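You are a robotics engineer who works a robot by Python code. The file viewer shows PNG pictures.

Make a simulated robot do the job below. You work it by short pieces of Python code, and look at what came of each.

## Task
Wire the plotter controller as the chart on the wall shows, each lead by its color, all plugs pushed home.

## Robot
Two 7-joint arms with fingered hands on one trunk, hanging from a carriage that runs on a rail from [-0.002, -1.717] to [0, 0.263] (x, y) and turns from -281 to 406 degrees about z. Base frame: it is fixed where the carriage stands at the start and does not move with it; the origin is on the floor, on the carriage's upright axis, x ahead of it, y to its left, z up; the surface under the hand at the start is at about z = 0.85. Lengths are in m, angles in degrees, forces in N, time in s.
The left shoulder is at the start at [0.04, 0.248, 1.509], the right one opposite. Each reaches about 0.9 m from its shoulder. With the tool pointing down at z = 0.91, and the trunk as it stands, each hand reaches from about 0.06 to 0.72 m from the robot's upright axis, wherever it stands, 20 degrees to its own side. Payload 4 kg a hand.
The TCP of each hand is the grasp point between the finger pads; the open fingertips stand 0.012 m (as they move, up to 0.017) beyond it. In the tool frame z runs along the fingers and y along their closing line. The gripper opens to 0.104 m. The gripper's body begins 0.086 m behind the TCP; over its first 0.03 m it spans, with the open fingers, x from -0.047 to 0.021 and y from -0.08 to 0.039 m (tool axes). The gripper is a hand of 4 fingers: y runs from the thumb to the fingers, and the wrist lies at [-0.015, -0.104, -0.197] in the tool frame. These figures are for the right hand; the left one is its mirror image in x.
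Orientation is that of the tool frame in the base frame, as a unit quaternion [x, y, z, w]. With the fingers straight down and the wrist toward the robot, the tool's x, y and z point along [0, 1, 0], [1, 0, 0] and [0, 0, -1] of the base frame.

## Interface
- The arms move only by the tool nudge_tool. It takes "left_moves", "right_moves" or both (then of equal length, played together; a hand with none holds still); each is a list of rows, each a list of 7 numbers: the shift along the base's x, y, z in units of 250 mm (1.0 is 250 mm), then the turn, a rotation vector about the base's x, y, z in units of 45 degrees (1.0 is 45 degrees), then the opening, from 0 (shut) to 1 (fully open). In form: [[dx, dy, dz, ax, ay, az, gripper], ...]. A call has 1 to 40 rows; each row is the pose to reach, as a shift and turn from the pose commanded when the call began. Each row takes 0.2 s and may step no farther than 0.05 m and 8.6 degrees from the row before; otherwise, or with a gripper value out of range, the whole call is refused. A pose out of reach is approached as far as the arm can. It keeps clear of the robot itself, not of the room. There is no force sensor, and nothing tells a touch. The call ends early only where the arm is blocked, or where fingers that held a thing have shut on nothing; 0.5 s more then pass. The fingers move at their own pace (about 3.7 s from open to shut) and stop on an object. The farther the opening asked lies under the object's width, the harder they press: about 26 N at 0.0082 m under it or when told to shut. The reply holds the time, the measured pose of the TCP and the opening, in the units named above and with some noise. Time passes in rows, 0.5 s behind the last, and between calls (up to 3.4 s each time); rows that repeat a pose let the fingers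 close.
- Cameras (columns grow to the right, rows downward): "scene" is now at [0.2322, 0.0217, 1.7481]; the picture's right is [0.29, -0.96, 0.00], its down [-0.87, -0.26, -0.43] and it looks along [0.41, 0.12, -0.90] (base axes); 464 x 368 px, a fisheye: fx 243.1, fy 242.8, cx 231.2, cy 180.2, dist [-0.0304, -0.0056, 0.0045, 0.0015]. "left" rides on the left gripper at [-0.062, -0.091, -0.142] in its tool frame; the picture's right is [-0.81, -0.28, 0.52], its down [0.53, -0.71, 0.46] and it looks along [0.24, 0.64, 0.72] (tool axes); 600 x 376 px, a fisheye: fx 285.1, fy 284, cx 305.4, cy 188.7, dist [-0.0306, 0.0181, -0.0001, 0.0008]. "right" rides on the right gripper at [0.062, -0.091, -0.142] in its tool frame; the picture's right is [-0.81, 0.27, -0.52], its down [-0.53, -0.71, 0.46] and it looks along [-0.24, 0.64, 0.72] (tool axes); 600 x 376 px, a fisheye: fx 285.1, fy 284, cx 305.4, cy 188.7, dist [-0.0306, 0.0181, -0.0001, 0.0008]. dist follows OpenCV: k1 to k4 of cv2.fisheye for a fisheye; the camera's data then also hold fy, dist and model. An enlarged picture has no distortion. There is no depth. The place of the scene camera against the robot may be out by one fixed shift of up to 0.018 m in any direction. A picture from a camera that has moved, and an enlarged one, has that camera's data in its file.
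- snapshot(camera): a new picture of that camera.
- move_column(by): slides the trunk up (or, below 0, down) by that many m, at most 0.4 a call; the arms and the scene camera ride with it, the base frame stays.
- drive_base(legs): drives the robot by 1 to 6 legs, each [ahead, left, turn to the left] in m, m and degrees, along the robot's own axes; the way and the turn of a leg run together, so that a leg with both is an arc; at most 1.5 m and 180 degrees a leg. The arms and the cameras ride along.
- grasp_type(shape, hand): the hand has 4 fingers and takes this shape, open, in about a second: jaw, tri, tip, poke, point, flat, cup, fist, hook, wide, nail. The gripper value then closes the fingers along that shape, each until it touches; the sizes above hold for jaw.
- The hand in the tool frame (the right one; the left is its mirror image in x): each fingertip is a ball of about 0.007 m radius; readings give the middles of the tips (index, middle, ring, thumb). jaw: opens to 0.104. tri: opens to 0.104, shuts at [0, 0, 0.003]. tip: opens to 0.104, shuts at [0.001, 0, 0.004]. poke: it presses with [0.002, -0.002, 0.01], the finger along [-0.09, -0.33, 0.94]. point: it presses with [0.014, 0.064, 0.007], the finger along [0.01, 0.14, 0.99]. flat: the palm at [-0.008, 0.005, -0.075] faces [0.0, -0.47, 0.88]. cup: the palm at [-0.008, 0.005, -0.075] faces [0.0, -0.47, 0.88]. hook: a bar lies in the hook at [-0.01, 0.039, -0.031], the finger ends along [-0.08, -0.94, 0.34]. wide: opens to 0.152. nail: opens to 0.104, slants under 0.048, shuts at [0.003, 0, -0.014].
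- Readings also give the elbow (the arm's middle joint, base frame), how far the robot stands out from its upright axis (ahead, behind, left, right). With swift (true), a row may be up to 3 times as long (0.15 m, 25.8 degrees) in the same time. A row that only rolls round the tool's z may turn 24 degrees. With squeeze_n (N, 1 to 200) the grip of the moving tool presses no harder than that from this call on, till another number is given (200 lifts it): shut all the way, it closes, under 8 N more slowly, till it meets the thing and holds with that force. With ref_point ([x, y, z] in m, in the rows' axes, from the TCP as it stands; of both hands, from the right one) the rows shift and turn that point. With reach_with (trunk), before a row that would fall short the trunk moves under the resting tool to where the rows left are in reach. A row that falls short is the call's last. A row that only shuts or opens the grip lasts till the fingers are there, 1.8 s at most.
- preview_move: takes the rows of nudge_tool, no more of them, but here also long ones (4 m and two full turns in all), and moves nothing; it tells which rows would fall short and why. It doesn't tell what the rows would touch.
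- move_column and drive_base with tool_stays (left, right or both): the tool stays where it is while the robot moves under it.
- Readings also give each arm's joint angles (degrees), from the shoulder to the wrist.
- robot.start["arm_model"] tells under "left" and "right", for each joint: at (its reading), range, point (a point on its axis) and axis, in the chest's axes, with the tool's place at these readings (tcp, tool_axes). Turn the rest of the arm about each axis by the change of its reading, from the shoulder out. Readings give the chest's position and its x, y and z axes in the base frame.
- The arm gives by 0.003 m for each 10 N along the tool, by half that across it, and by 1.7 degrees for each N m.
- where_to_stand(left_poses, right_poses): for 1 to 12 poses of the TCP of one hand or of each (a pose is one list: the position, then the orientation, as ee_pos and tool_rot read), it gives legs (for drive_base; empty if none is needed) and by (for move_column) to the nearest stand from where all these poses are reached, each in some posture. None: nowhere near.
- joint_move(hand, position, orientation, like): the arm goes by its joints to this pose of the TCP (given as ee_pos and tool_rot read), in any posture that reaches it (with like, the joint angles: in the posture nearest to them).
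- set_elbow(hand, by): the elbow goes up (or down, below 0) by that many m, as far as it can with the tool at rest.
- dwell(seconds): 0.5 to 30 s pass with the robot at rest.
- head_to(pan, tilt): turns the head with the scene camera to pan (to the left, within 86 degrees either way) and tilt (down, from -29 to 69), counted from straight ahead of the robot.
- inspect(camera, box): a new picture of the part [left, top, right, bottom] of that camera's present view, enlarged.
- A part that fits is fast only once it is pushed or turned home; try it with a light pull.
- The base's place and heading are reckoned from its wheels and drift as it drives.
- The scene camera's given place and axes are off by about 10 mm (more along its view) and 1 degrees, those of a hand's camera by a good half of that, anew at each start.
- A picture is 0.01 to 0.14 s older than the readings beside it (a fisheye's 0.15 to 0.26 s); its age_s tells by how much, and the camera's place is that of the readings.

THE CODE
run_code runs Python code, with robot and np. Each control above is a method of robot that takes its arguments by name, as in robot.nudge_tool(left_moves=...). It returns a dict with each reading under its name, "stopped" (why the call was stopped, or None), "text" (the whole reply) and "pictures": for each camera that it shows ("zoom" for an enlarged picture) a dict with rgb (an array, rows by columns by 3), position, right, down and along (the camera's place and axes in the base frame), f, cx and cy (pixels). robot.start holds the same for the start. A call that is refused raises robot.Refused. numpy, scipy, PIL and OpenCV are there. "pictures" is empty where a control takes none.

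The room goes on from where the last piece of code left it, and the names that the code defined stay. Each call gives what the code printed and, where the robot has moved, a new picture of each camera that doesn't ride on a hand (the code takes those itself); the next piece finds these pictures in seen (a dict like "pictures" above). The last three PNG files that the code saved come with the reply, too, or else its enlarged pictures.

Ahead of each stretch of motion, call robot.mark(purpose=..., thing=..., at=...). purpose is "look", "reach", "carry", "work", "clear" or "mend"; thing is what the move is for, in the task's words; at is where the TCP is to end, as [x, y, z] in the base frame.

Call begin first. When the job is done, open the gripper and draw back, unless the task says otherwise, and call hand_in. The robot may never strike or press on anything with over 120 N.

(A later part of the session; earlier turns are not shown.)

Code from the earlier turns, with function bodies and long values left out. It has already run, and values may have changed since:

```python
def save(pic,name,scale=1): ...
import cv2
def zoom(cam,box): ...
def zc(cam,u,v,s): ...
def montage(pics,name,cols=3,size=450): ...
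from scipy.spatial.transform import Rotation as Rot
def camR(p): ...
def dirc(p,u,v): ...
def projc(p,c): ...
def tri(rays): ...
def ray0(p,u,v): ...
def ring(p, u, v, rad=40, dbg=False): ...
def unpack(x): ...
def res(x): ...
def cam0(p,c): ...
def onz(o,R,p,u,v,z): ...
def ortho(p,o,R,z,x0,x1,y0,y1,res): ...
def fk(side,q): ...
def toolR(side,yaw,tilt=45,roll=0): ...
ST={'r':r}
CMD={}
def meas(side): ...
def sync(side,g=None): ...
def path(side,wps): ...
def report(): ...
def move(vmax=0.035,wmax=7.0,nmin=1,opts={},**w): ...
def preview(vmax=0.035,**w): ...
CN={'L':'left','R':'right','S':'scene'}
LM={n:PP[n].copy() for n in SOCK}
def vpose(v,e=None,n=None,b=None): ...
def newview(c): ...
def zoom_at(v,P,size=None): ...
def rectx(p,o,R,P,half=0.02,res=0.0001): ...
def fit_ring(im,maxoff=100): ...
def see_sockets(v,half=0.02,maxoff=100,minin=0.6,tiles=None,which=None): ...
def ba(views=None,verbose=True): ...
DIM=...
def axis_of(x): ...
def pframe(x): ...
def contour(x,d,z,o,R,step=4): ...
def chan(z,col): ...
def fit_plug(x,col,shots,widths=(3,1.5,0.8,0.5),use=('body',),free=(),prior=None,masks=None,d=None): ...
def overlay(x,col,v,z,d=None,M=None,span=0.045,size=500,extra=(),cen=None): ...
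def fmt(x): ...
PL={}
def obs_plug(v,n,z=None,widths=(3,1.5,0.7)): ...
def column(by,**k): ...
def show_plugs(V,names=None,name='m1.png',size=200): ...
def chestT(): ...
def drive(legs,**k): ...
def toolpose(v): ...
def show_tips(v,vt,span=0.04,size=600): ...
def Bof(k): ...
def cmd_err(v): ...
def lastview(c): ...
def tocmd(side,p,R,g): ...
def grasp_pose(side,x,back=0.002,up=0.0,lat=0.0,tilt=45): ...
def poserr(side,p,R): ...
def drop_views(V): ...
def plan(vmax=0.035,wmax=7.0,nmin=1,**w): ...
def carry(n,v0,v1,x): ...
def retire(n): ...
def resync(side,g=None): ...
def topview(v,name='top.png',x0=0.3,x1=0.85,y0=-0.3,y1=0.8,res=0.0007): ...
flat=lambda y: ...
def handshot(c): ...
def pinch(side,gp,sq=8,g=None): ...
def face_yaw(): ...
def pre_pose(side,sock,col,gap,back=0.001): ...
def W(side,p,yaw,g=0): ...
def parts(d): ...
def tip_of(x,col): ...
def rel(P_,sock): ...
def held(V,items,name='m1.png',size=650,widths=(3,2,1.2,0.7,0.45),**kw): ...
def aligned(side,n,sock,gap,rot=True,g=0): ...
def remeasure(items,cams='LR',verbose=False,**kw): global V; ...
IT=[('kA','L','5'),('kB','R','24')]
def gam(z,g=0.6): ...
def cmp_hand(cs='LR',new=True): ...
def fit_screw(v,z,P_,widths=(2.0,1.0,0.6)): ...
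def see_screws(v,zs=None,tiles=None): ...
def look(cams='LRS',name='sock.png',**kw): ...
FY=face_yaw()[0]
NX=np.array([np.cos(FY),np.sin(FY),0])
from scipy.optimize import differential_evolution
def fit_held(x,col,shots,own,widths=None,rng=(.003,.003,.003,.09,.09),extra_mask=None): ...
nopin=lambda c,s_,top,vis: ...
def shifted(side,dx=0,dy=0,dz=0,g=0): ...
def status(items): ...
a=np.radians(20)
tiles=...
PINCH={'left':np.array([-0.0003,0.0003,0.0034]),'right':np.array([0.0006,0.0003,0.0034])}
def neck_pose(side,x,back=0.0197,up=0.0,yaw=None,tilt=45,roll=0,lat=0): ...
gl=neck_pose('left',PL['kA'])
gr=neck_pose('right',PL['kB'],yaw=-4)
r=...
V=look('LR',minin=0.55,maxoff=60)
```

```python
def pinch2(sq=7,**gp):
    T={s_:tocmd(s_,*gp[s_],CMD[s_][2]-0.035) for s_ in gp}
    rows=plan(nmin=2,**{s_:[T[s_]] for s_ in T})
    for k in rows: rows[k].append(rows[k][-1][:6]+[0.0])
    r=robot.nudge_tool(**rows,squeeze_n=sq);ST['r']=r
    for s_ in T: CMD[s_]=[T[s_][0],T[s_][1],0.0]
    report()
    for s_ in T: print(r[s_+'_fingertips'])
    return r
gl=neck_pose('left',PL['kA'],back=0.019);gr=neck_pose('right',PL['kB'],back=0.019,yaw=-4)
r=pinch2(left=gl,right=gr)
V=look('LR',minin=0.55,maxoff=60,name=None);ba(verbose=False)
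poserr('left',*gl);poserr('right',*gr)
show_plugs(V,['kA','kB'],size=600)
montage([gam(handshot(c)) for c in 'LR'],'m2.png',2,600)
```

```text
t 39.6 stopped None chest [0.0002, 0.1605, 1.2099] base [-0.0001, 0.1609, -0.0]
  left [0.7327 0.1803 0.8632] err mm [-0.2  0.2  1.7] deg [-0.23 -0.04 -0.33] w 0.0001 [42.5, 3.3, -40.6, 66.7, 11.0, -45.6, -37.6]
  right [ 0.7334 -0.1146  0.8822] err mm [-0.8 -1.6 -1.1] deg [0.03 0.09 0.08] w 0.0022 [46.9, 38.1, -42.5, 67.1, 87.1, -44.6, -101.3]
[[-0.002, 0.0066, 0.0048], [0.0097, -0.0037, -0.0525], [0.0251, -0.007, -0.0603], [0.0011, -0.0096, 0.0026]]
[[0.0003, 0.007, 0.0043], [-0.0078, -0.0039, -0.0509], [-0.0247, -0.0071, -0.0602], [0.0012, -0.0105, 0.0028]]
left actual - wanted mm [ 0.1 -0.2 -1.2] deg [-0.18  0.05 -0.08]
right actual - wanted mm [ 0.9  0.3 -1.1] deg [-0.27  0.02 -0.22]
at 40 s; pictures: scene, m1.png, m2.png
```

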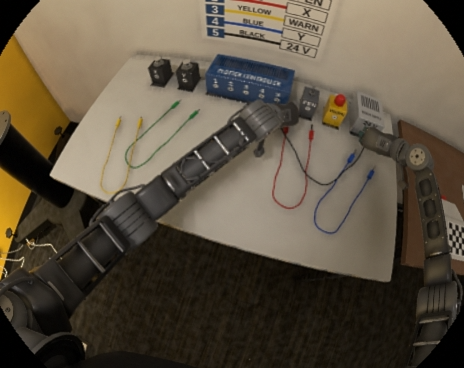

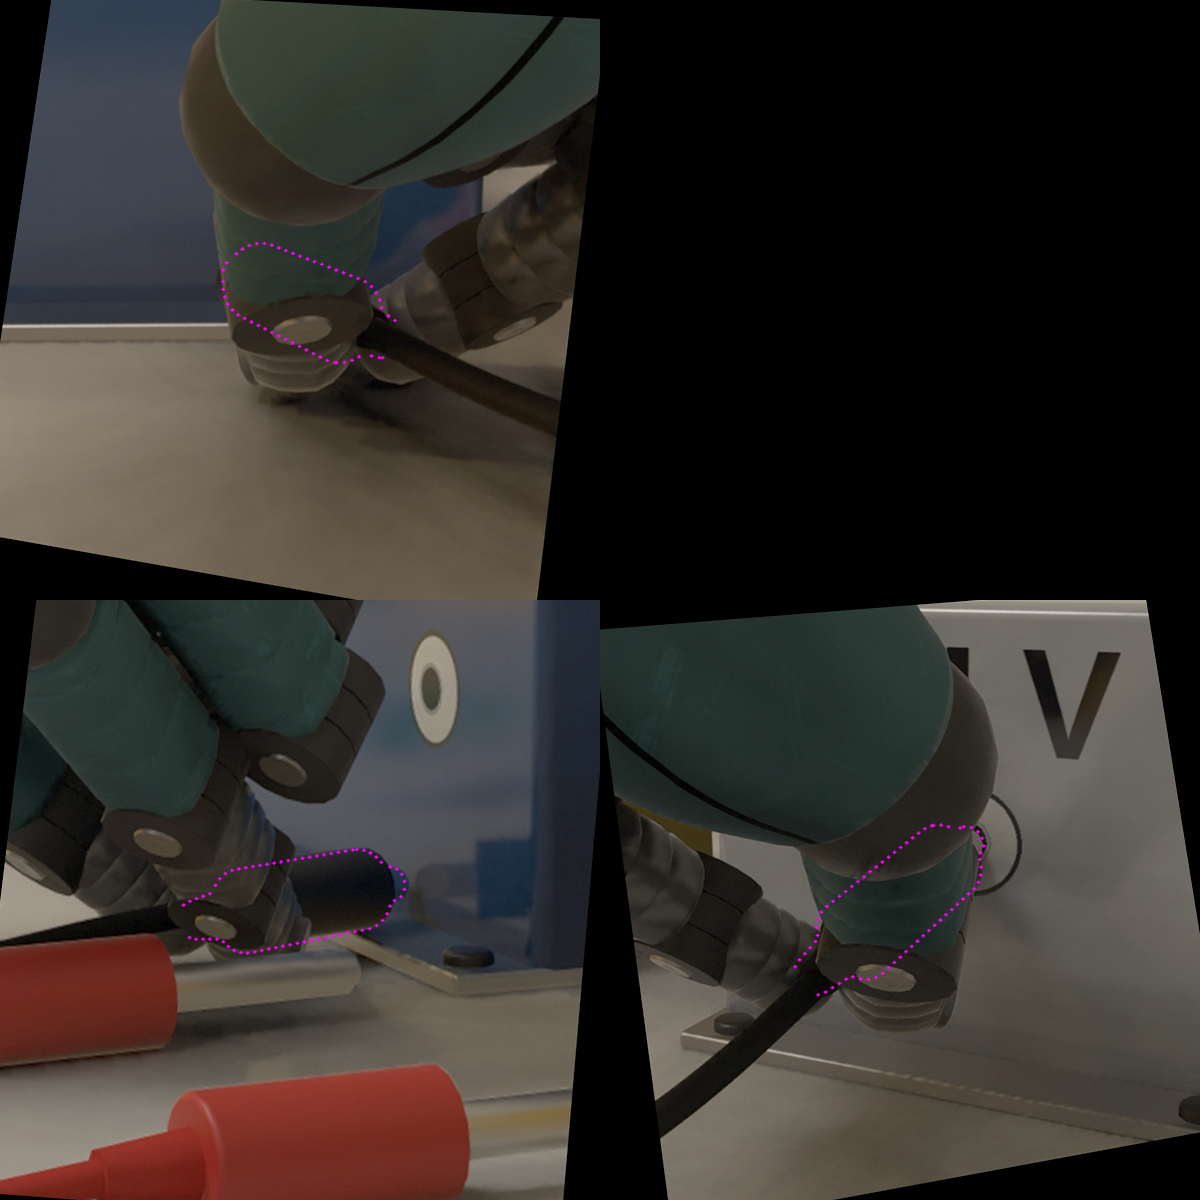

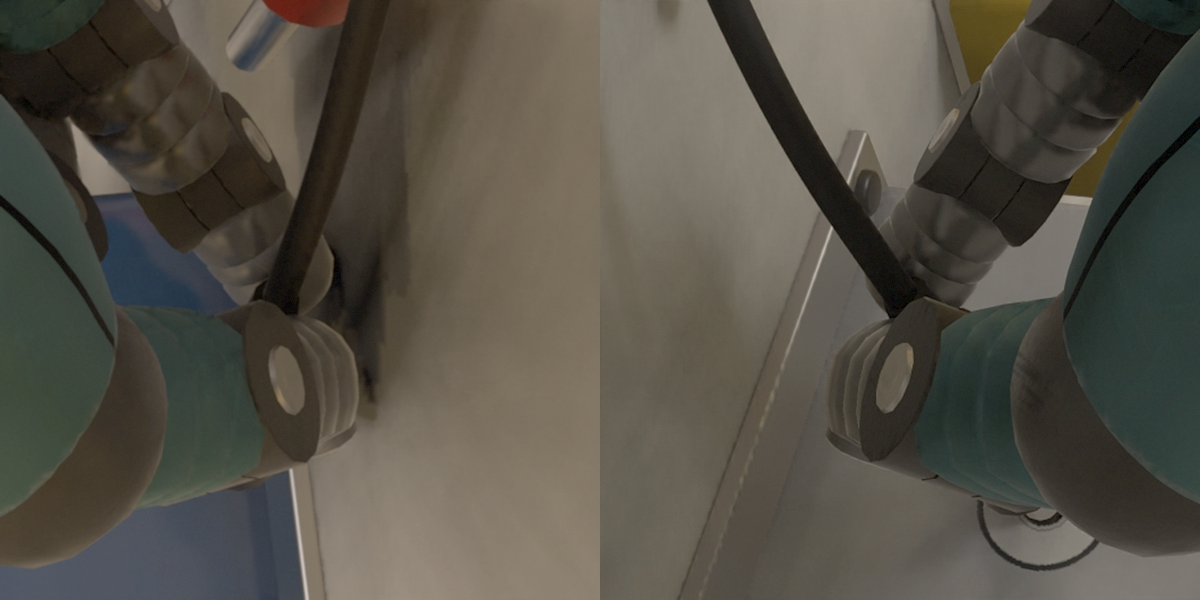

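```python
def neck_pre(side,sock,col,gap,back=0.0195,up=0,tilt=45):
    x=np.r_[LM[sock]-NX*(gap+DIM[col]['pL']+0.014),FY,0];return neck_pose(side,x,back=back,up=up,tilt=tilt)
pl=neck_pre('left','5','k',0.008,up=-0.001)
xk=PL['kB'];dv=(LM['24']+NX*(0.002-0.042))-(xk[:3]-0.019*axis_of(xk));print(dv)
robot.mark(purpose='carry',thing='black lead',at=pl[0].tolist())
Rr=Rot.from_euler('z',2,degrees=True)
p0,R0_=toolpose(V['L']);V_=V
r=move(vmax=0.012,wmax=6,left=[tocmd('left',p0+[-0.005,0,0.012],toolR('left',22),0),tocmd('left',*pl,0)],
       right=[(CMD['right'][0]+dv*[0.5,0.33,0.33],Rr*CMD['right'][1],0),(CMD['right'][0]+dv+[0.0005,0,0],Rr*Rr*CMD['right'][1],0)])
print(ST['r']['left_fingertips'][::3],ST['r']['right_fingertips'][::3])
V=look('LR',minin=0.55,maxoff=60);ba(verbose=False)
PL['kA']=carry('kA',V_['L'],V['L'],PL['kA']);PL['kB']=np.r_[LM['24']-NX*0.021,FY,0]
show_plugs(V,['kA','kB'],size=600)
```

```text
[-0.0014 -0.0039  0.0095]
rows 5
t 41.1 stopped None chest [-0.0001, 0.1605, 1.2099] base [-0.0001, 0.1609, -0.0]
  left [0.7239 0.193  0.8918] err mm [ 1.7 -0.2 -0.1] deg [ 0.09 -0.18 -0.25] w 0.0001 [47.3, 14.7, -43.4, 69.7, 55.8, -45.9, -78.6]
  right [ 0.7322 -0.1182  0.8918] err mm [-1.1 -1.3 -1. ] deg [-0.11  0.29 -0.01] w 0.0 [48.0, 38.0, -41.1, 65.1, 90.9, -49.1, -107.2]
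[[-0.002, 0.0062, 0.0054], [0.001, -0.0102, 0.0036]] [[0.0022, 0.0029, 0.0039], [-0.0004, -0.0136, 0.0047]]
at 41 s; pictures: scene, sock.png, m1.png
```

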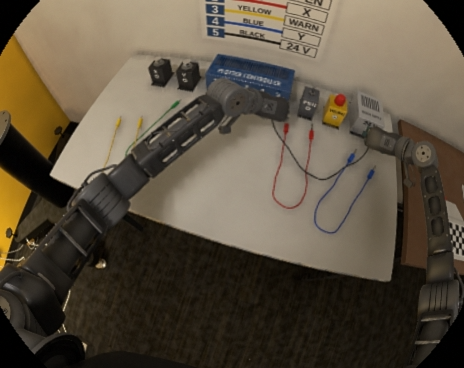

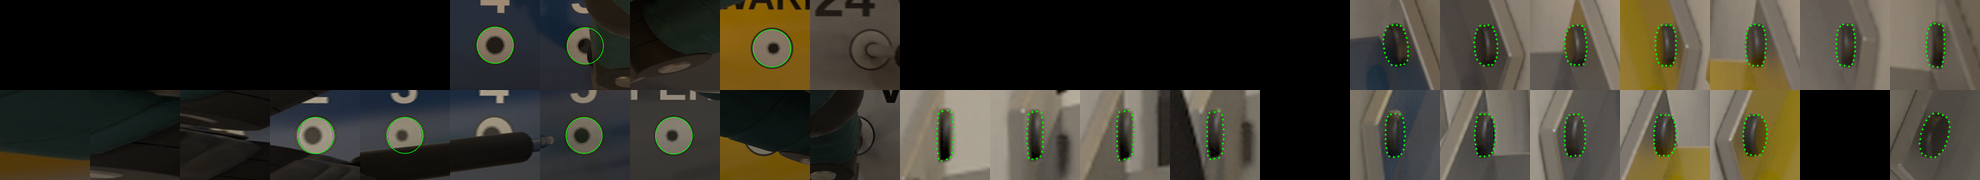

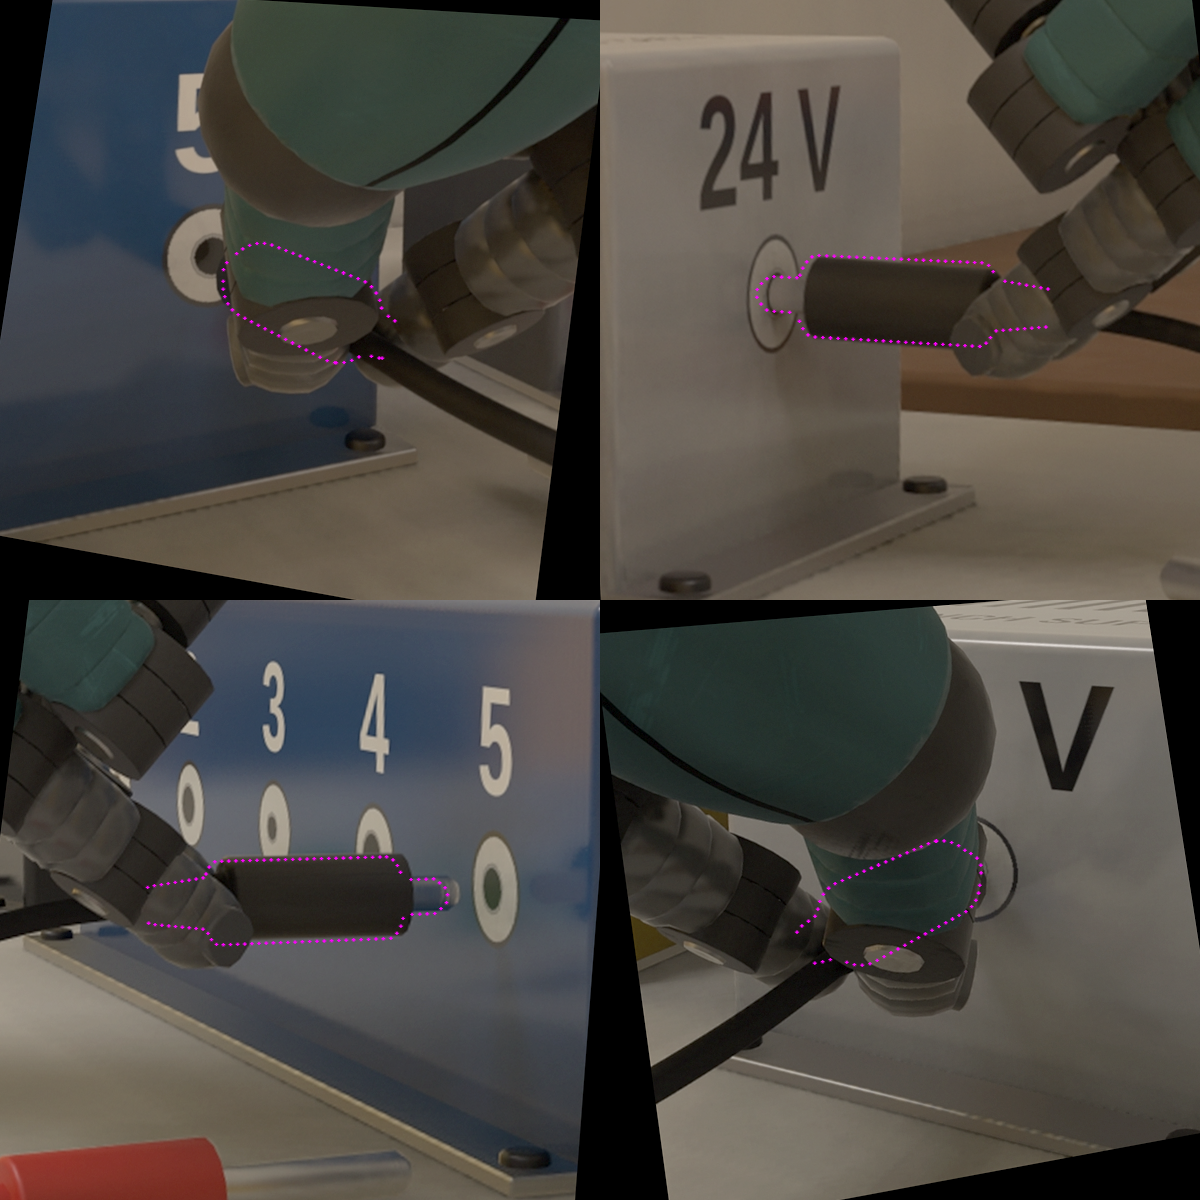

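```python
def neckmask(own,inside=False):
    def m(c,s_,top,vis):
        if c==own: return (s_>13)&((s_<16) if inside else True)
        return np.where(top,s_>-14.2,s_>-7)&((s_<16) if inside else True)
    return m
def neck_world(own):
    p,R=toolpose(lastview(own));t=np.array(ST['r'][CN[own]+'_fingertips']);return p+R.apply((t[0]+t[3])/2)
tiles=[]
PL['kA'][:3]+=[0.0015,0.001,0.0004];PL['kB'][3]=0.1;PL['kB'][1]-=0.002
for n,own,sock in IT:
    print(n,'fingertip middle',rel(neck_world(own),sock))
    for c in 'LR':
        z=zoom_at(V[c],PL[n][:3],max(44,0.06*285/np.linalg.norm(PL[n][:3]-V[c]['o'])));z=dict(z);z['rgb']=np.clip(z['rgb']*1.8,0,255).astype(np.uint8)
        tiles.append(overlay(None,'k',V[c],z,span=0.03,size=700,cen=PL[n][:3]))
montage(tiles,'m2.png',2,700)
held(V,IT[:1],extra_mask=neckmask('L'),name='m1.png');held(V,IT[1:],extra_mask=neckmask('R',True),name='m3.png')
```

```text
kA fingertip middle [-49.96   1.64  -2.14]
kB fingertip middle [-39.3   -5.14  -2.62]
kA tip [-6.64 -0.69 -0.09] front [-15.61  -0.05  -0.04] yaw -4.1 pitch -0.4 dz -0.04 6.07
    in tool [15.47 -1.13 17.34] [0.701 0.08  0.708]
kB tip [ 1.78 -0.4   0.14] front [-7.18 -1.06 -0.23] yaw 4.2 pitch 2.4 dz 0.39 5.8
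    in tool [-13.28  -2.3   15.8 ] [-0.737  0.074  0.672]
at 41 s; pictures: m2.png, m1.png, m3.png
```

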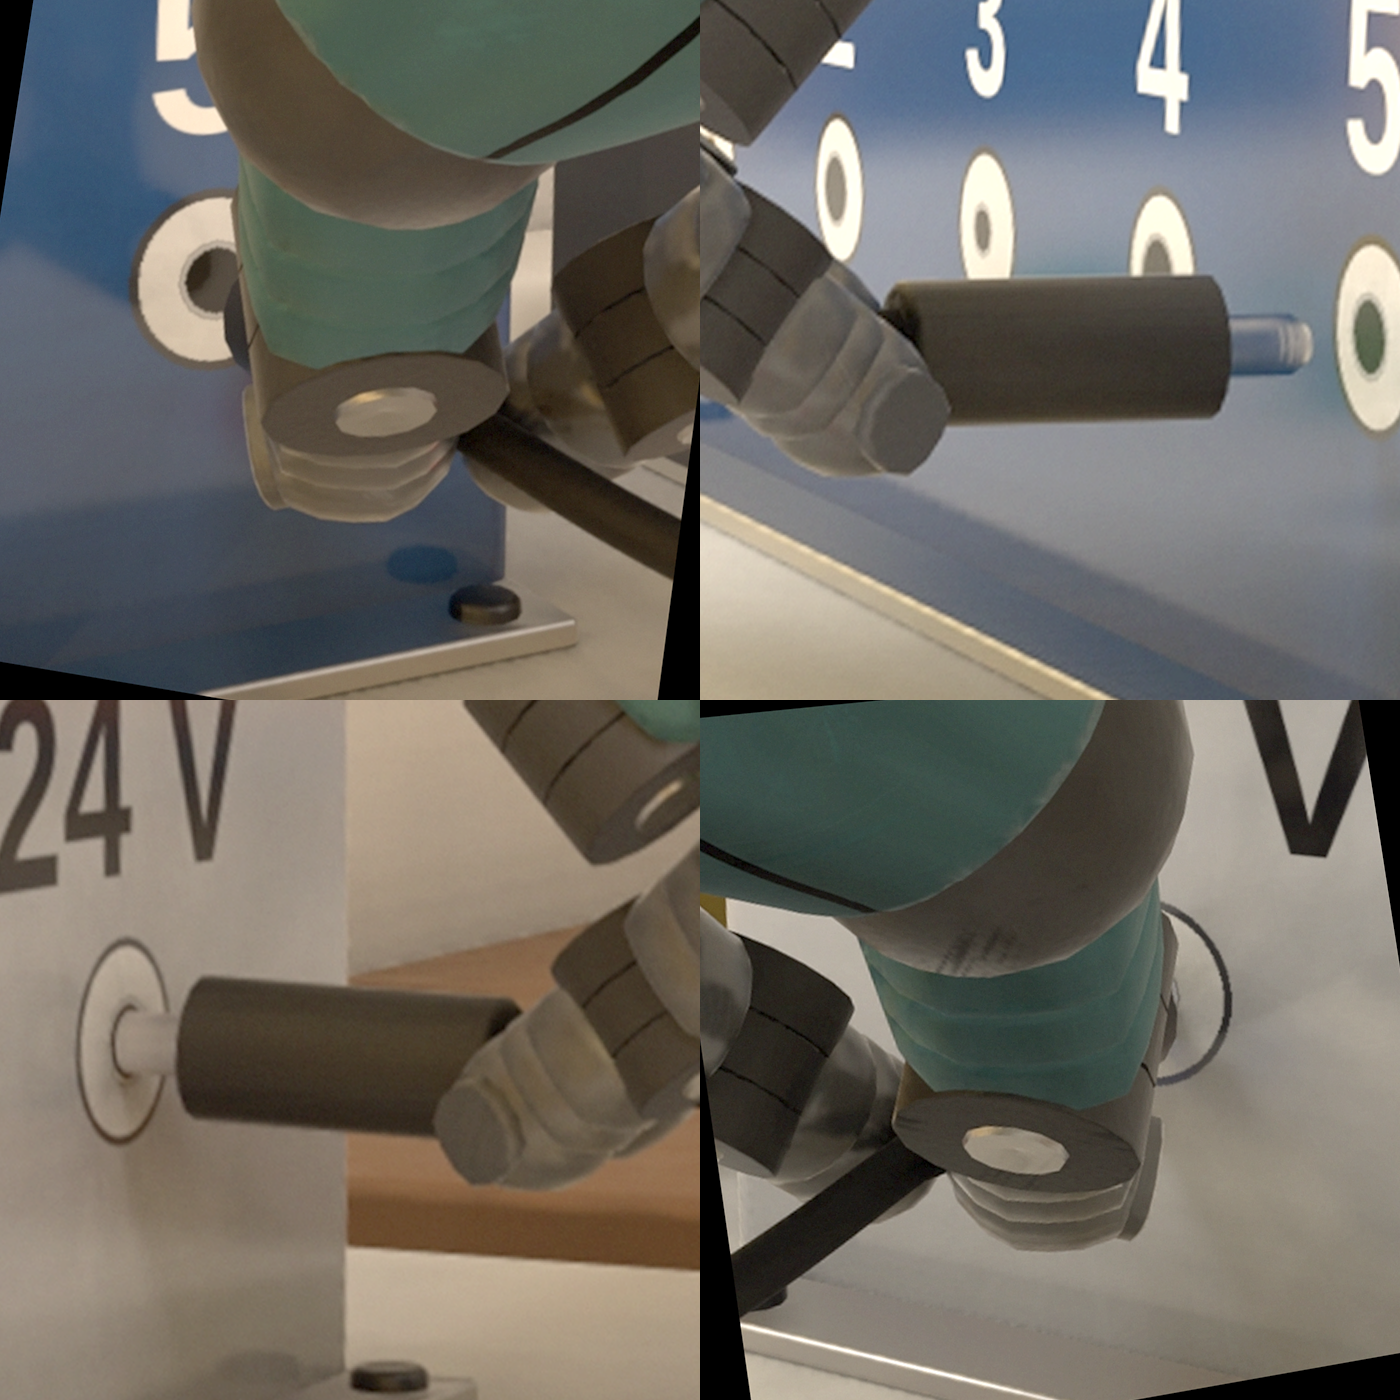

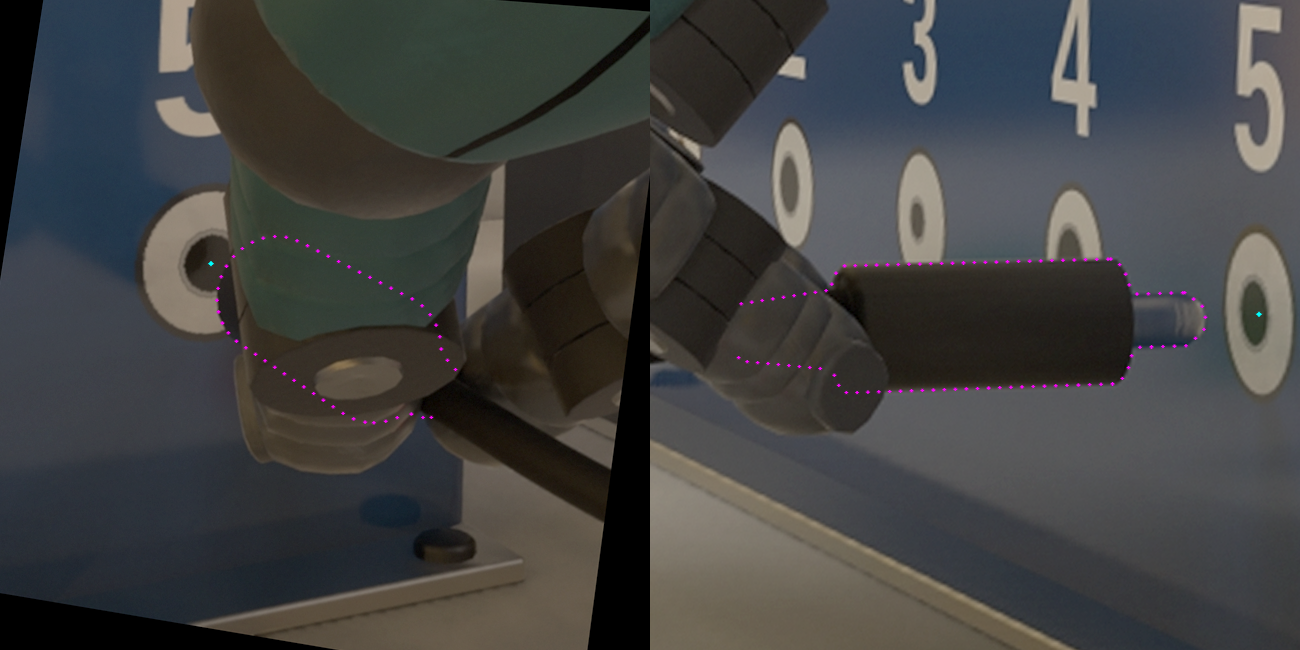

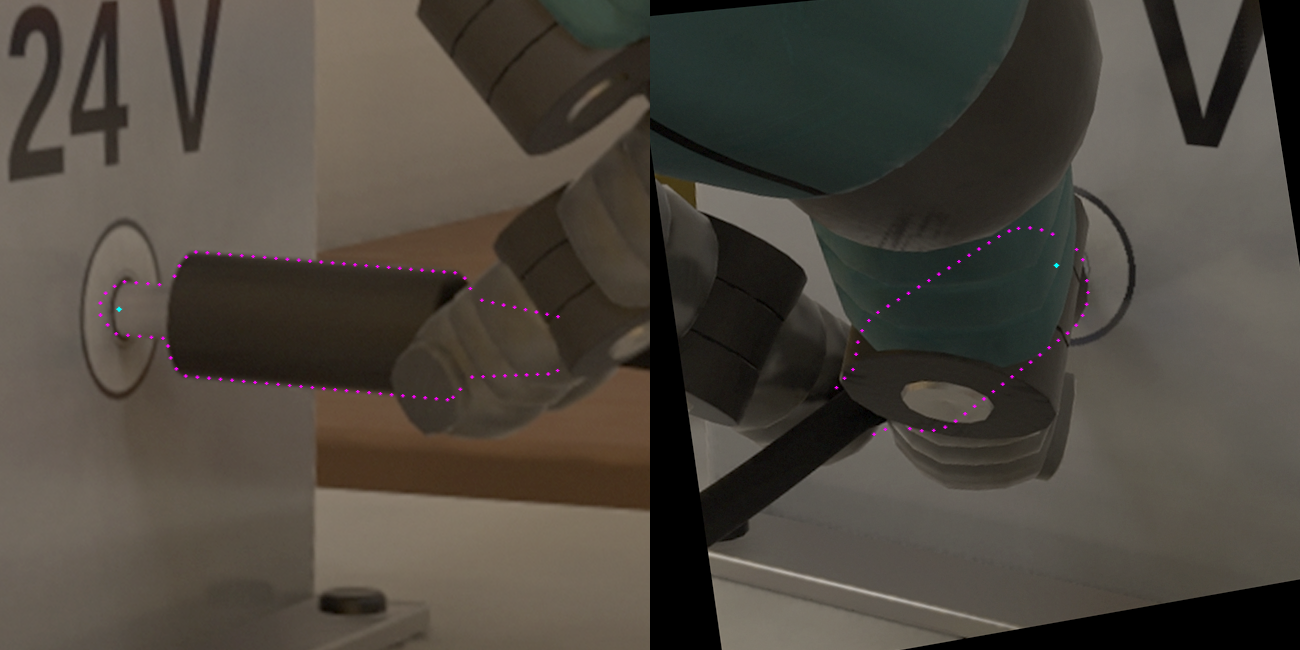

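```python
PL['kA'][3]+=np.radians(0.6);PL['kA'][1]-=0.00015
wl=[aligned('left','kA','5',g_) for g_ in (0.003,-0.0028)];wr=[shifted('right',0.5,3.8,1.6),shifted('right',6,3.8,1.6)]
robot.mark(purpose='work',thing='black lead',at=wr[-1][0].tolist())
r=move(vmax=0.0025,wmax=2,left=wl,right=wr)
def status(items,guess=None,inside=True,size=480):
    global V
    print(ST['r']['left_fingertips'][::3],ST['r']['right_fingertips'][::3])
    V_={c:lastview(c) for c in 'LR'}
    V=look('LR',minin=0.55,maxoff=60,name=None);ba(verbose=False);tiles=[]
    for n,own,sock in items:
        x=carry(n,V_[own],V[own],PL[n]);col=n[0];ins=inside[own] if isinstance(inside,dict) else inside
        if ins:
            nk=neck_world(own);a=LM[sock]-nk;a/=np.linalg.norm(a);x=np.r_[LM[sock]+NX*min(-0.014,(nk-LM[sock])@NX+0.018),FY,0]
        shots=[]
        for c in 'LR':
            cen=x[:3]+axis_of(x)*(DIM[col]['pL']-0.006)/2*(0.5 if ins else 1);z=zoom_at(V[c],cen,max(44,(0.08 if col in 'rb' else 0.062)*285/np.linalg.norm(cen-V[c]['o'])))
            if z: shots.append((V[c],z));V[c].setdefault('z',{})[n]=z
        x,dz,sc=fit_held(x,col,shots,own,extra_mask=neckmask(own,ins),rng=(.004,.0015 if ins else .003,.003,.1,.12));PL[n]=x
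        e=cmd_err(V[own])
        print(n,'tip',rel(tip_of(x,col),sock),'front',rel(x[:3]+axis_of(x)*0.014,sock),'yaw %.1f pitch %.1f'%(np.degrees(x[3]-FY),np.degrees(x[4])),dz,round(sc,2),'| neck',rel(x[:3]-axis_of(x)*0.019,sock),'fingers',rel(neck_world(own),sock),'| give',np.round(e[0]*1e3,1))
        tiles+=[overlay(x,col,v,z,span=0.042 if col in 'rb' else 0.033,size=size,extra=[LM[sock]]) for v,z in shots]
    montage(tiles,'m1.png',4,size)
status(IT)
```

```text
rows 5
t 43.3 stopped None chest [-0.0014, 0.1618, 1.2097] base [-0.0001, 0.1609, -0.0]
  left [0.7307 0.1911 0.8924] err mm [-1.   0.1  0.7] deg [ 0.21 -0.08 -0.08] w 0.0001 [48.0, 13.1, -43.7, 68.1, 50.8, -44.7, -73.6]
  right [ 0.7349 -0.1125  0.8925] err mm [-4.4  0.6 -1.9] deg [-0.04  0.29  0.14] w 0.0 [48.7, 37.0, -41.1, 64.0, 90.7, -49.2, -107.5]
[[-0.0026, 0.005, 0.0044], [0.0009, -0.0113, 0.0036]] [[0.0012, 0.004, 0.0053], [0.002, -0.0117, 0.0045]]
kA tip [1.35 0.12 0.08] front [-7.65  0.3   0.03] yaw -1.1 pitch 0.3 dz 0.06 6.15 | neck [-40.64   0.94  -0.12] fingers [-42.91   1.49  -2.1 ] | give [-1.2  0.1 -0.3]
kB tip [ 4.12 -0.76  0.09] front [-4.82  0.22  0.08] yaw -6.3 pitch 0.1 dz 0.12 6.08 | neck [-37.62   3.83   0.04] fingers [-36.4    0.63  -2.27] | give [-3.3  0.4 -2. ]
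at 43 s; pictures: scene, m1.png
```

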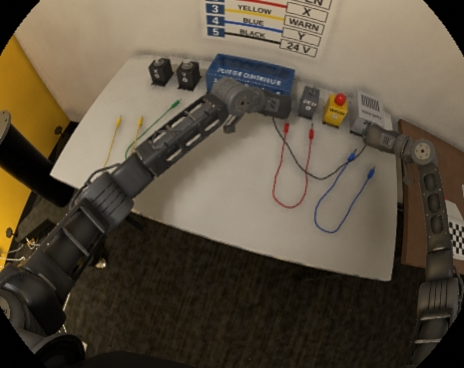

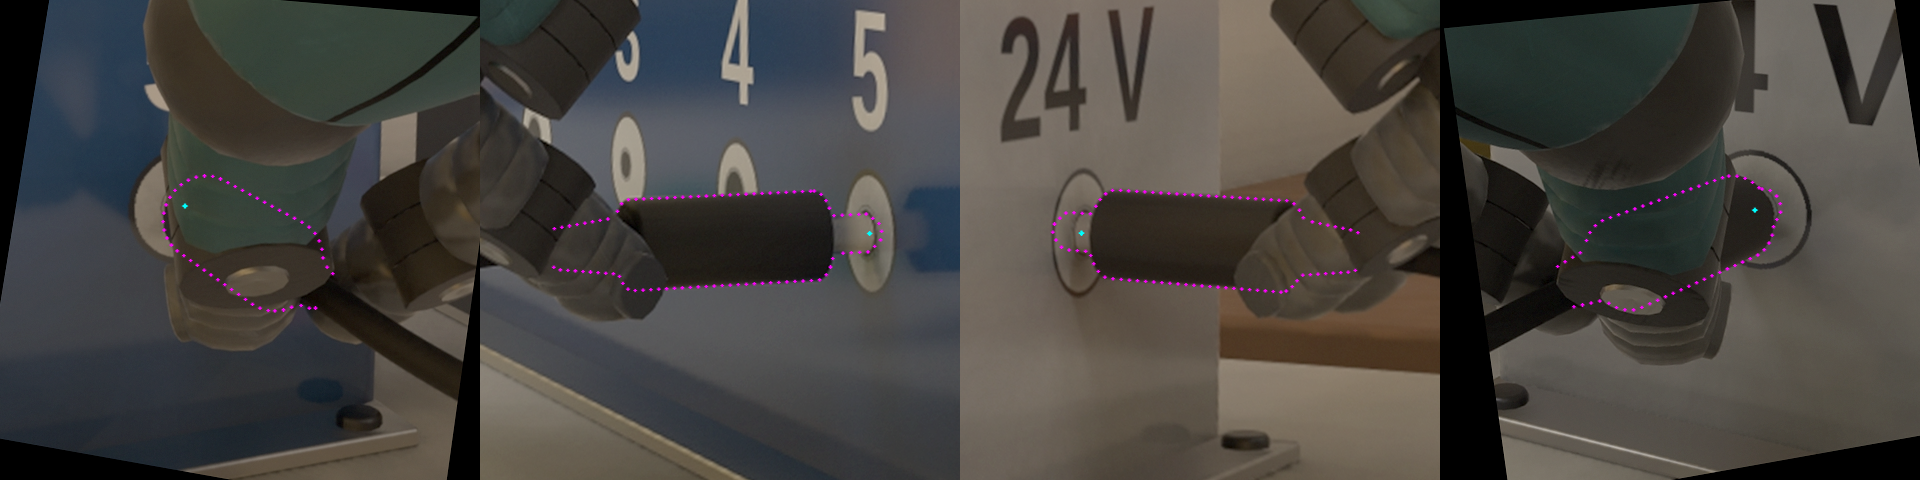

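```python
r=move(vmax=0.002,left=[shifted('left',7,-0.8,0.3)],right=[shifted('right',7,-1.2,0.3)])
status(IT)
```

```text
rows 4
t 44.7 stopped None chest [-0.0031, 0.1619, 1.2094] base [-0.0001, 0.1609, -0.0]
  left [0.7365 0.1889 0.8917] err mm [-2.2 -1.2 -0.3] deg [ 0.09  0.28 -0.12] w 0.0001 [49.0, 12.2, -43.7, 65.8, 51.8, -44.3, -74.9]
  right [ 0.7398 -0.1146  0.8914] err mm [-6.5 -0.2 -3.3] deg [-0.04  0.39  0.14] w 0.0 [49.7, 36.0, -41.1, 61.8, 90.9, -49.7, -108.7]
[[-0.0013, 0.0056, 0.004], [-0.0001, -0.0115, 0.0032]] [[0.001, 0.0047, 0.0044], [0.002, -0.0117, 0.0045]]
kA tip [ 4.38 -0.39  0.2 ] front [-4.6   0.04 -0.1 ] yaw -2.8 pitch 1.9 dz -0.03 6.27 | neck [-37.54   1.63  -1.21] fingers [-38.93  -0.09  -2.48] | give [-4.  -0.5 -1.4]
kB tip [11.63 -3.28 -0.06] front [ 2.68 -2.3  -0.21] yaw -6.2 pitch 1.0 dz 0.13 5.4 | neck [-30.12   1.28  -0.78] fingers [-32.68   0.31  -2.63] | give [-6.3  0.9 -3. ]
at 45 s; pictures: scene, m1.png
```

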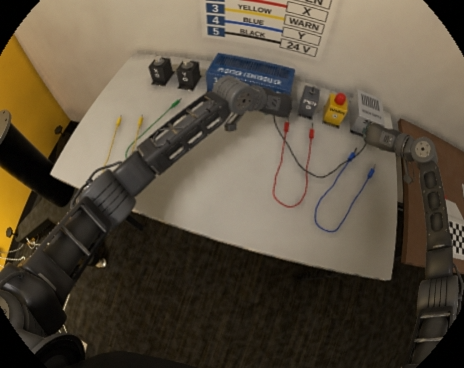

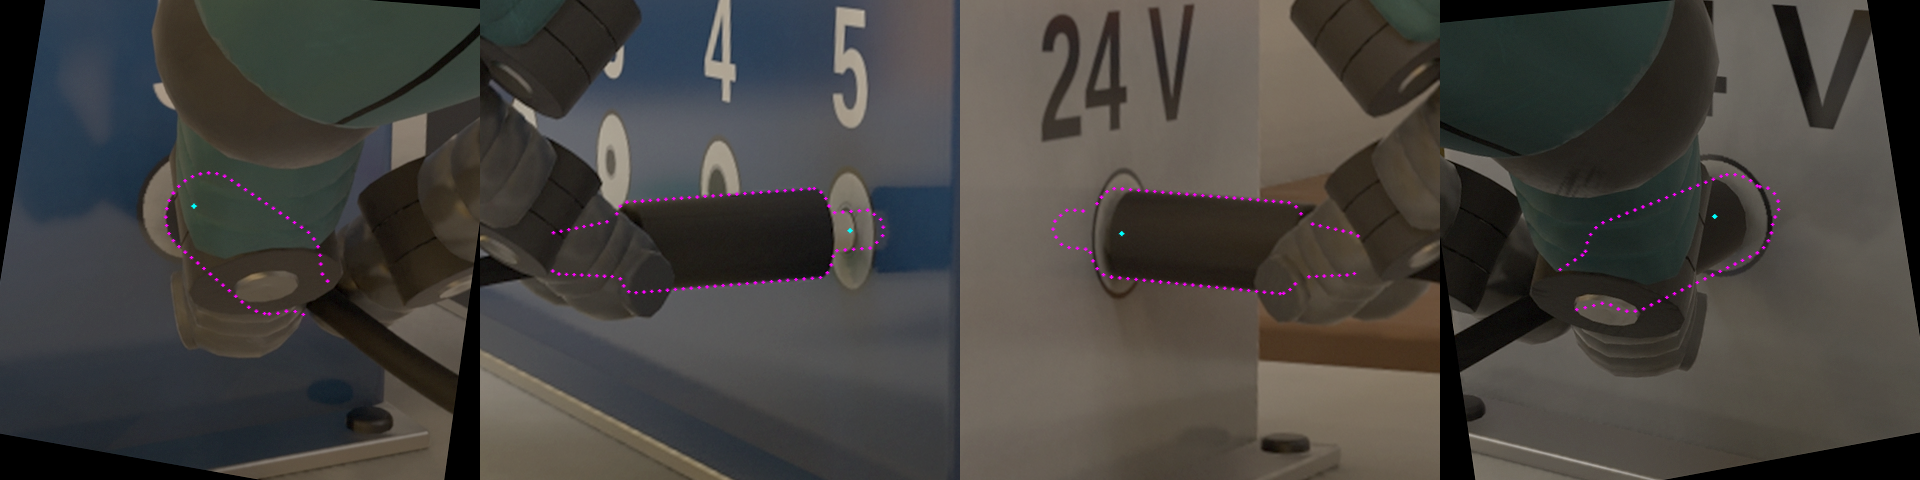

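```python
def fit_in(col,shots,sock,own,mask=None,lo=-0.012,hi=0.0008,yaw0=0,yr=0.1):
    d=DIM[col];pt=parts(d);poses=[vpose(v) for v,z in shots];piv=LM[sock]+NX*0.002
    def mk(y): a=axis_of(np.r_[0,0,0,y[1]+FY,y[2]]);return np.r_[piv+a*(y[0]-0.002-0.014),y[1]+FY,y[2]]
    y=np.array([(lo+hi)/2,yaw0,0,0,0])
    for rnd in range(2):
        x=mk(y);M=[]
        for (v,z),(o,R) in zip(shots,poses):
            ppm=z['f']/((x[:3]-o)@R)[2]/1000;C=contour(x,dict(d,pL=1e-4,ch=0),z,o,R,max(1.5,0.4*ppm));C=[c for c in C if c[0]!='pin'];sg=max(0.9,(0.2 if rnd==0 else 0.11)*ppm)
            q=np.array([pt[c[0]][c[1]]*(1-c[3])+pt[c[0]][c[2]]*c[3] for c in C]);s_=q[:,0]*1e3;top=q[:,2]>0
            vis=mask(v['c'],s_,top,None) if mask else s_>-99
            a=255*(z['rgb'].astype(np.float32)/255)**0.6;im=cv2.GaussianBlur(chan({'rgb':a},col),(0,0),sg);gy,gx=np.gradient(im);k=np.hypot(sg,1.0)*2.5
            n=np.array([c[5] for c in C])[vis];ax=projc(z,(x[:3]+axis_of(x)*.01-o)@R)-projc(z,(x[:3]-o)@R);ax/=np.linalg.norm(ax)
            M.append((q[vis],n,(gx*k).astype(np.float32),(gy*k).astype(np.float32),1+np.abs(n@ax)))
        def score(Y):
            Y=Y.T;ca,sa,cb,sb=np.cos(Y[:,1]+FY),np.sin(Y[:,1]+FY),np.cos(Y[:,2]),np.sin(Y[:,2])
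            A=np.c_[cb*ca,cb*sa,sb];B=np.c_[-sa,ca,0*sa];F=np.stack([A,B,np.cross(A,B)],1);S=0;N=0;cen=piv+A*(Y[:,:1]-0.016)+np.c_[0*sa,Y[:,3],Y[:,4]]
            for (q,n,gx,gy,wt),(v,z),(o,R) in zip(M,shots,poses):
                uv=projc(z,(cen[:,None]+q@F-o)@R).astype(np.float32)
                g=cv2.remap(gx,uv[...,0],uv[...,1],cv2.INTER_LINEAR)*n[:,0]+cv2.remap(gy,uv[...,0],uv[...,1],cv2.INTER_LINEAR)*n[:,1]
                S=S+(np.sqrt(np.maximum(-g,0)+2)*wt).sum(1);N+=wt.sum()
            return -S/N
        so=differential_evolution(score,[(lo,hi),(yaw0-yr,yaw0+yr),(-.1,.1),(-.0004,.0004),(-.0004,.0004)],vectorized=True,updating='deferred',popsize=40,maxiter=120,tol=1e-4,seed=1,polish=False,strategy='rand1bin',mutation=(0.3,0.7),recombination=0.9,x0=y)
        y=so.x
    x=mk(y);x[1:3]+=y[3:]
    return x,'',-so.fun
def status(items,inside=True,size=480,new=True):
    global V
    print(ST['r']['left_fingertips'][::3],ST['r']['right_fingertips'][::3])
    V_={c:lastview(c) for c in 'LR'}
    if new: V=look('LR',minin=0.55,maxoff=60,name=None);ba(verbose=False)
    tiles=[]
    for n,own,sock in items:
        x=carry(n,V_[own],V[own],PL[n]);col=n[0];ins=inside[own] if isinstance(inside,dict) else inside
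        if ins:
            nk=neck_world(own);fr=min(0,(nk-LM[sock])@NX+0.033);x=np.r_[LM[sock]+NX*(fr-0.014),FY,0]
        shots=[]
        for c in 'LR':
            cen=x[:3]+axis_of(x)*((-fr if ins else DIM[col]['pL'])-0.003)/2;z=zoom_at(V[c],cen,max(44,(0.085 if col in 'rb' else 0.065)*285/np.linalg.norm(cen-V[c]['o'])))
            if z: shots.append((V[c],z));V[c].setdefault('z',{})[n]=z
        if ins: x,dz,sc=fit_in(col,shots,sock,own,neckmask(own,True),lo=fr-0.005,hi=min(0.0008,fr+0.005))
        else: x,dz,sc=fit_held(x,col,shots,own,extra_mask=neckmask(own,ins),rng=(.004,.004,.004,.12,.14))
        PL[n]=x;e=cmd_err(V[own])
        print(n,'tip',rel(tip_of(x,col),sock),'front',rel(x[:3]+axis_of(x)*0.014,sock),'yaw %.1f pitch %.1f'%(np.degrees(x[3]-FY),np.degrees(x[4])),dz,round(sc,2),'| neck',rel(x[:3]-axis_of(x)*0.019,sock),'fingers',rel(neck_world(own),sock),'| give',np.round(e[0]*1e3,1))
        tiles+=[overlay(x,col,v,z,span=0.042 if col in 'rb' and not ins else 0.033,size=size,extra=[] if ins else [LM[sock]],cen=cen,d=dict(DIM[col],pL=1e-4,ch=0) if ins else None) for v,z in shots]
    montage(tiles,'m1.png',4,size)
status(IT,new=False)
```

```text
[[-0.0013, 0.0056, 0.004], [-0.0001, -0.0115, 0.0032]] [[0.001, 0.0047, 0.0044], [0.002, -0.0117, 0.0045]]
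kA tip [ 4.34 -0.28  0.21] front [-4.65  0.09 -0.1 ] yaw -2.3 pitch 2.0  6.6 | neck [-37.6    1.44  -1.24] fingers [-38.93  -0.09  -2.48] | give [-4.  -0.5 -1.4]
kB tip [ 7.6  -0.34  0.36] front [-1.38  0.15  0.08] yaw -3.1 pitch 1.8  5.26 | neck [-34.31   1.93  -0.95] fingers [-32.68   0.31  -2.63] | give [-6.3  0.9 -3. ]
at 45 s; pictures: m1.png
```

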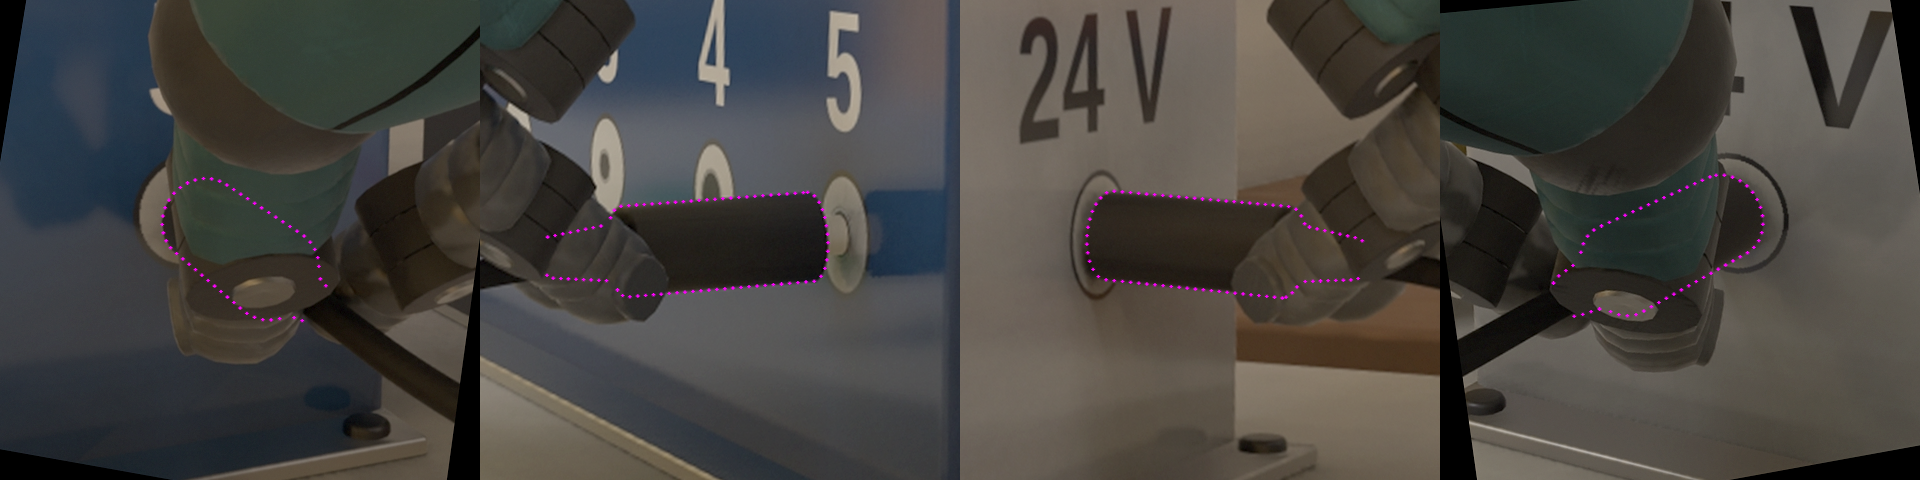

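```python
r=move(vmax=0.0025,left=[shifted('left',9,-0.8,1.8)],right=[shifted('right',4,-1.0,1.2)])
status(IT)
```

```text
rows 4
t 45.9 stopped None chest [-0.0042, 0.1607, 1.2103] base [-0.0001, 0.1609, -0.0]
  left [0.741  0.1882 0.8914] err mm [-6.7 -1.1 -2.4] deg [ 0.24  0.29 -0.19] w 0.0001 [50.3, 11.1, -43.6, 63.3, 52.7, -44.2, -76.1]
  right [ 0.7404 -0.1152  0.8915] err mm [-9.9  0.2 -4.4] deg [-0.04  0.5   0.14] w 0.0 [50.3, 35.4, -41.0, 60.7, 91.0, -50.1, -109.2]
[[-0.0023, 0.0043, 0.0037], [-0.0015, -0.0121, 0.0049]] [[0.001, 0.0047, 0.0044], [0.002, -0.0117, 0.0045]]
kA tip [ 9.26 -0.33  0.42] front [ 0.27 -0.06  0.01] yaw -1.7 pitch 2.6  5.94 | neck [-32.68   0.92  -1.49] fingers [-33.56  -0.72  -3.34] | give [-7.2 -1.3 -2.7]
kB tip [9.33 0.38 0.4 ] front [0.33 0.12 0.21] yaw 1.6 pitch 1.2  5.89 | neck [-32.65  -0.83  -0.49] fingers [-31.01  -0.49  -2.02] | give [-8.6  1.1 -3.6]
at 46 s; pictures: scene, m1.png
```

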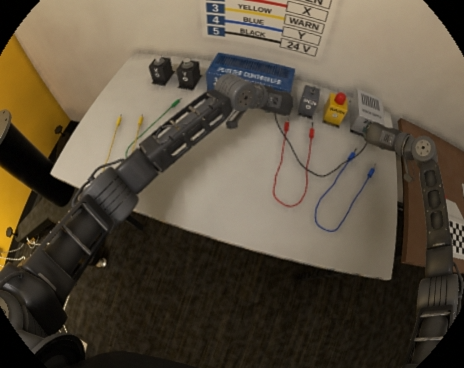

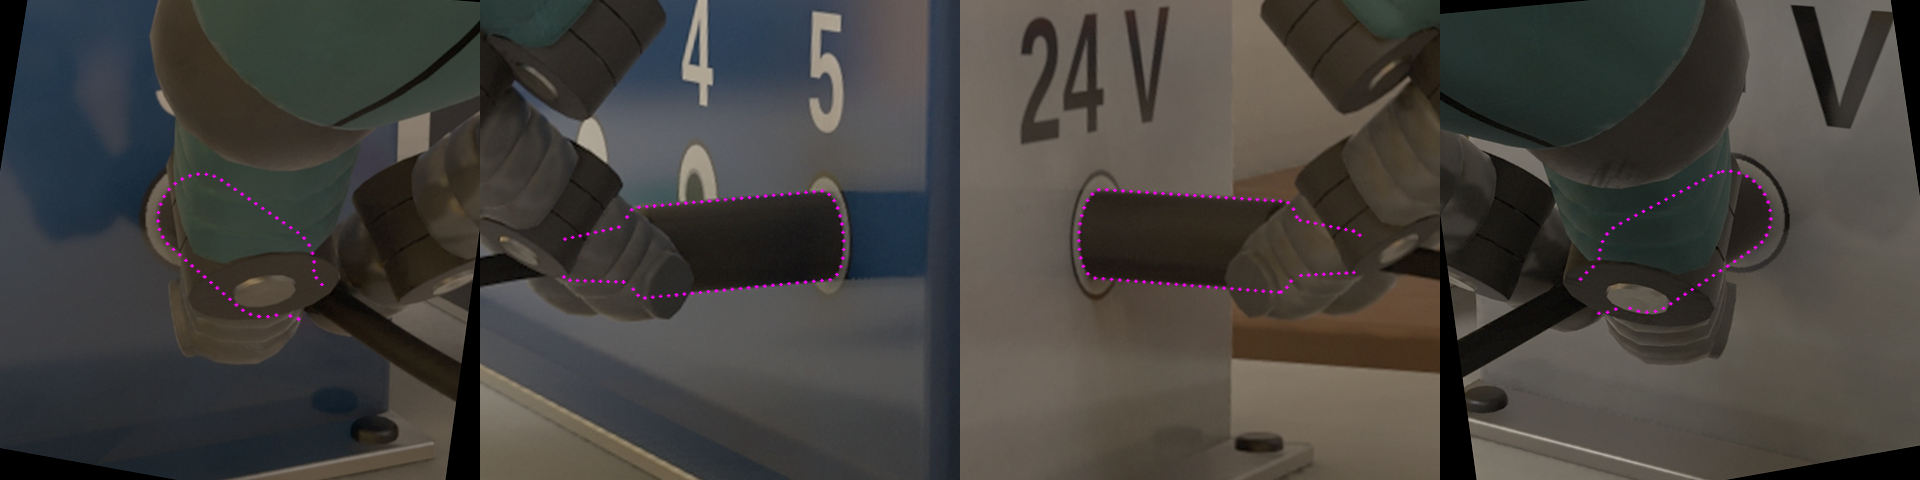

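```python
r=move(vmax=0.004,left=[shifted('left',-9.5,-0.8,-1.3)],right=[shifted('right',-11,1.0,-2.9)])
status(IT)
```

```text
rows 3
t 46.7 stopped None chest [-0.0013, 0.1604, 1.2093] base [-0.0001, 0.1609, -0.0]
  left [0.7396 0.1877 0.8921] err mm [ 1.4 -0.8 -0.4] deg [ 0.1  -0.08 -0.13] w 0.0001 [49.2, 11.8, -43.7, 65.3, 51.6, -44.2, -74.9]
  right [ 0.74   -0.1151  0.8923] err mm [ 0.7 -0.8 -0.7] deg [-0.11 -0.12 -0.01] w 0.0 [48.7, 36.7, -40.7, 63.3, 90.6, -49.2, -108.2]
[[-0.0023, 0.0043, 0.0037], [-0.0014, -0.0122, 0.0054]] [[0.001, 0.0047, 0.0044], [0.0004, -0.0111, 0.004]]
kA tip [ 9.26 -0.39  0.24] front [ 0.27 -0.07  0.16] yaw -2.1 pitch 0.5  6.19 | neck [-32.71   1.11  -0.13] fingers [-34.05  -0.55  -2.22] | give [ 1.5 -0.4 -0.2]
kB tip [ 9.23 -0.17  0.15] front [ 0.23 -0.08  0.2 ] yaw -0.5 pitch -0.3  6.21 | neck [-32.76   0.22   0.36] fingers [-32.    -0.33  -0.56] | give [ 1.  -0.1 -0.1]
at 47 s; pictures: scene, m1.png
```

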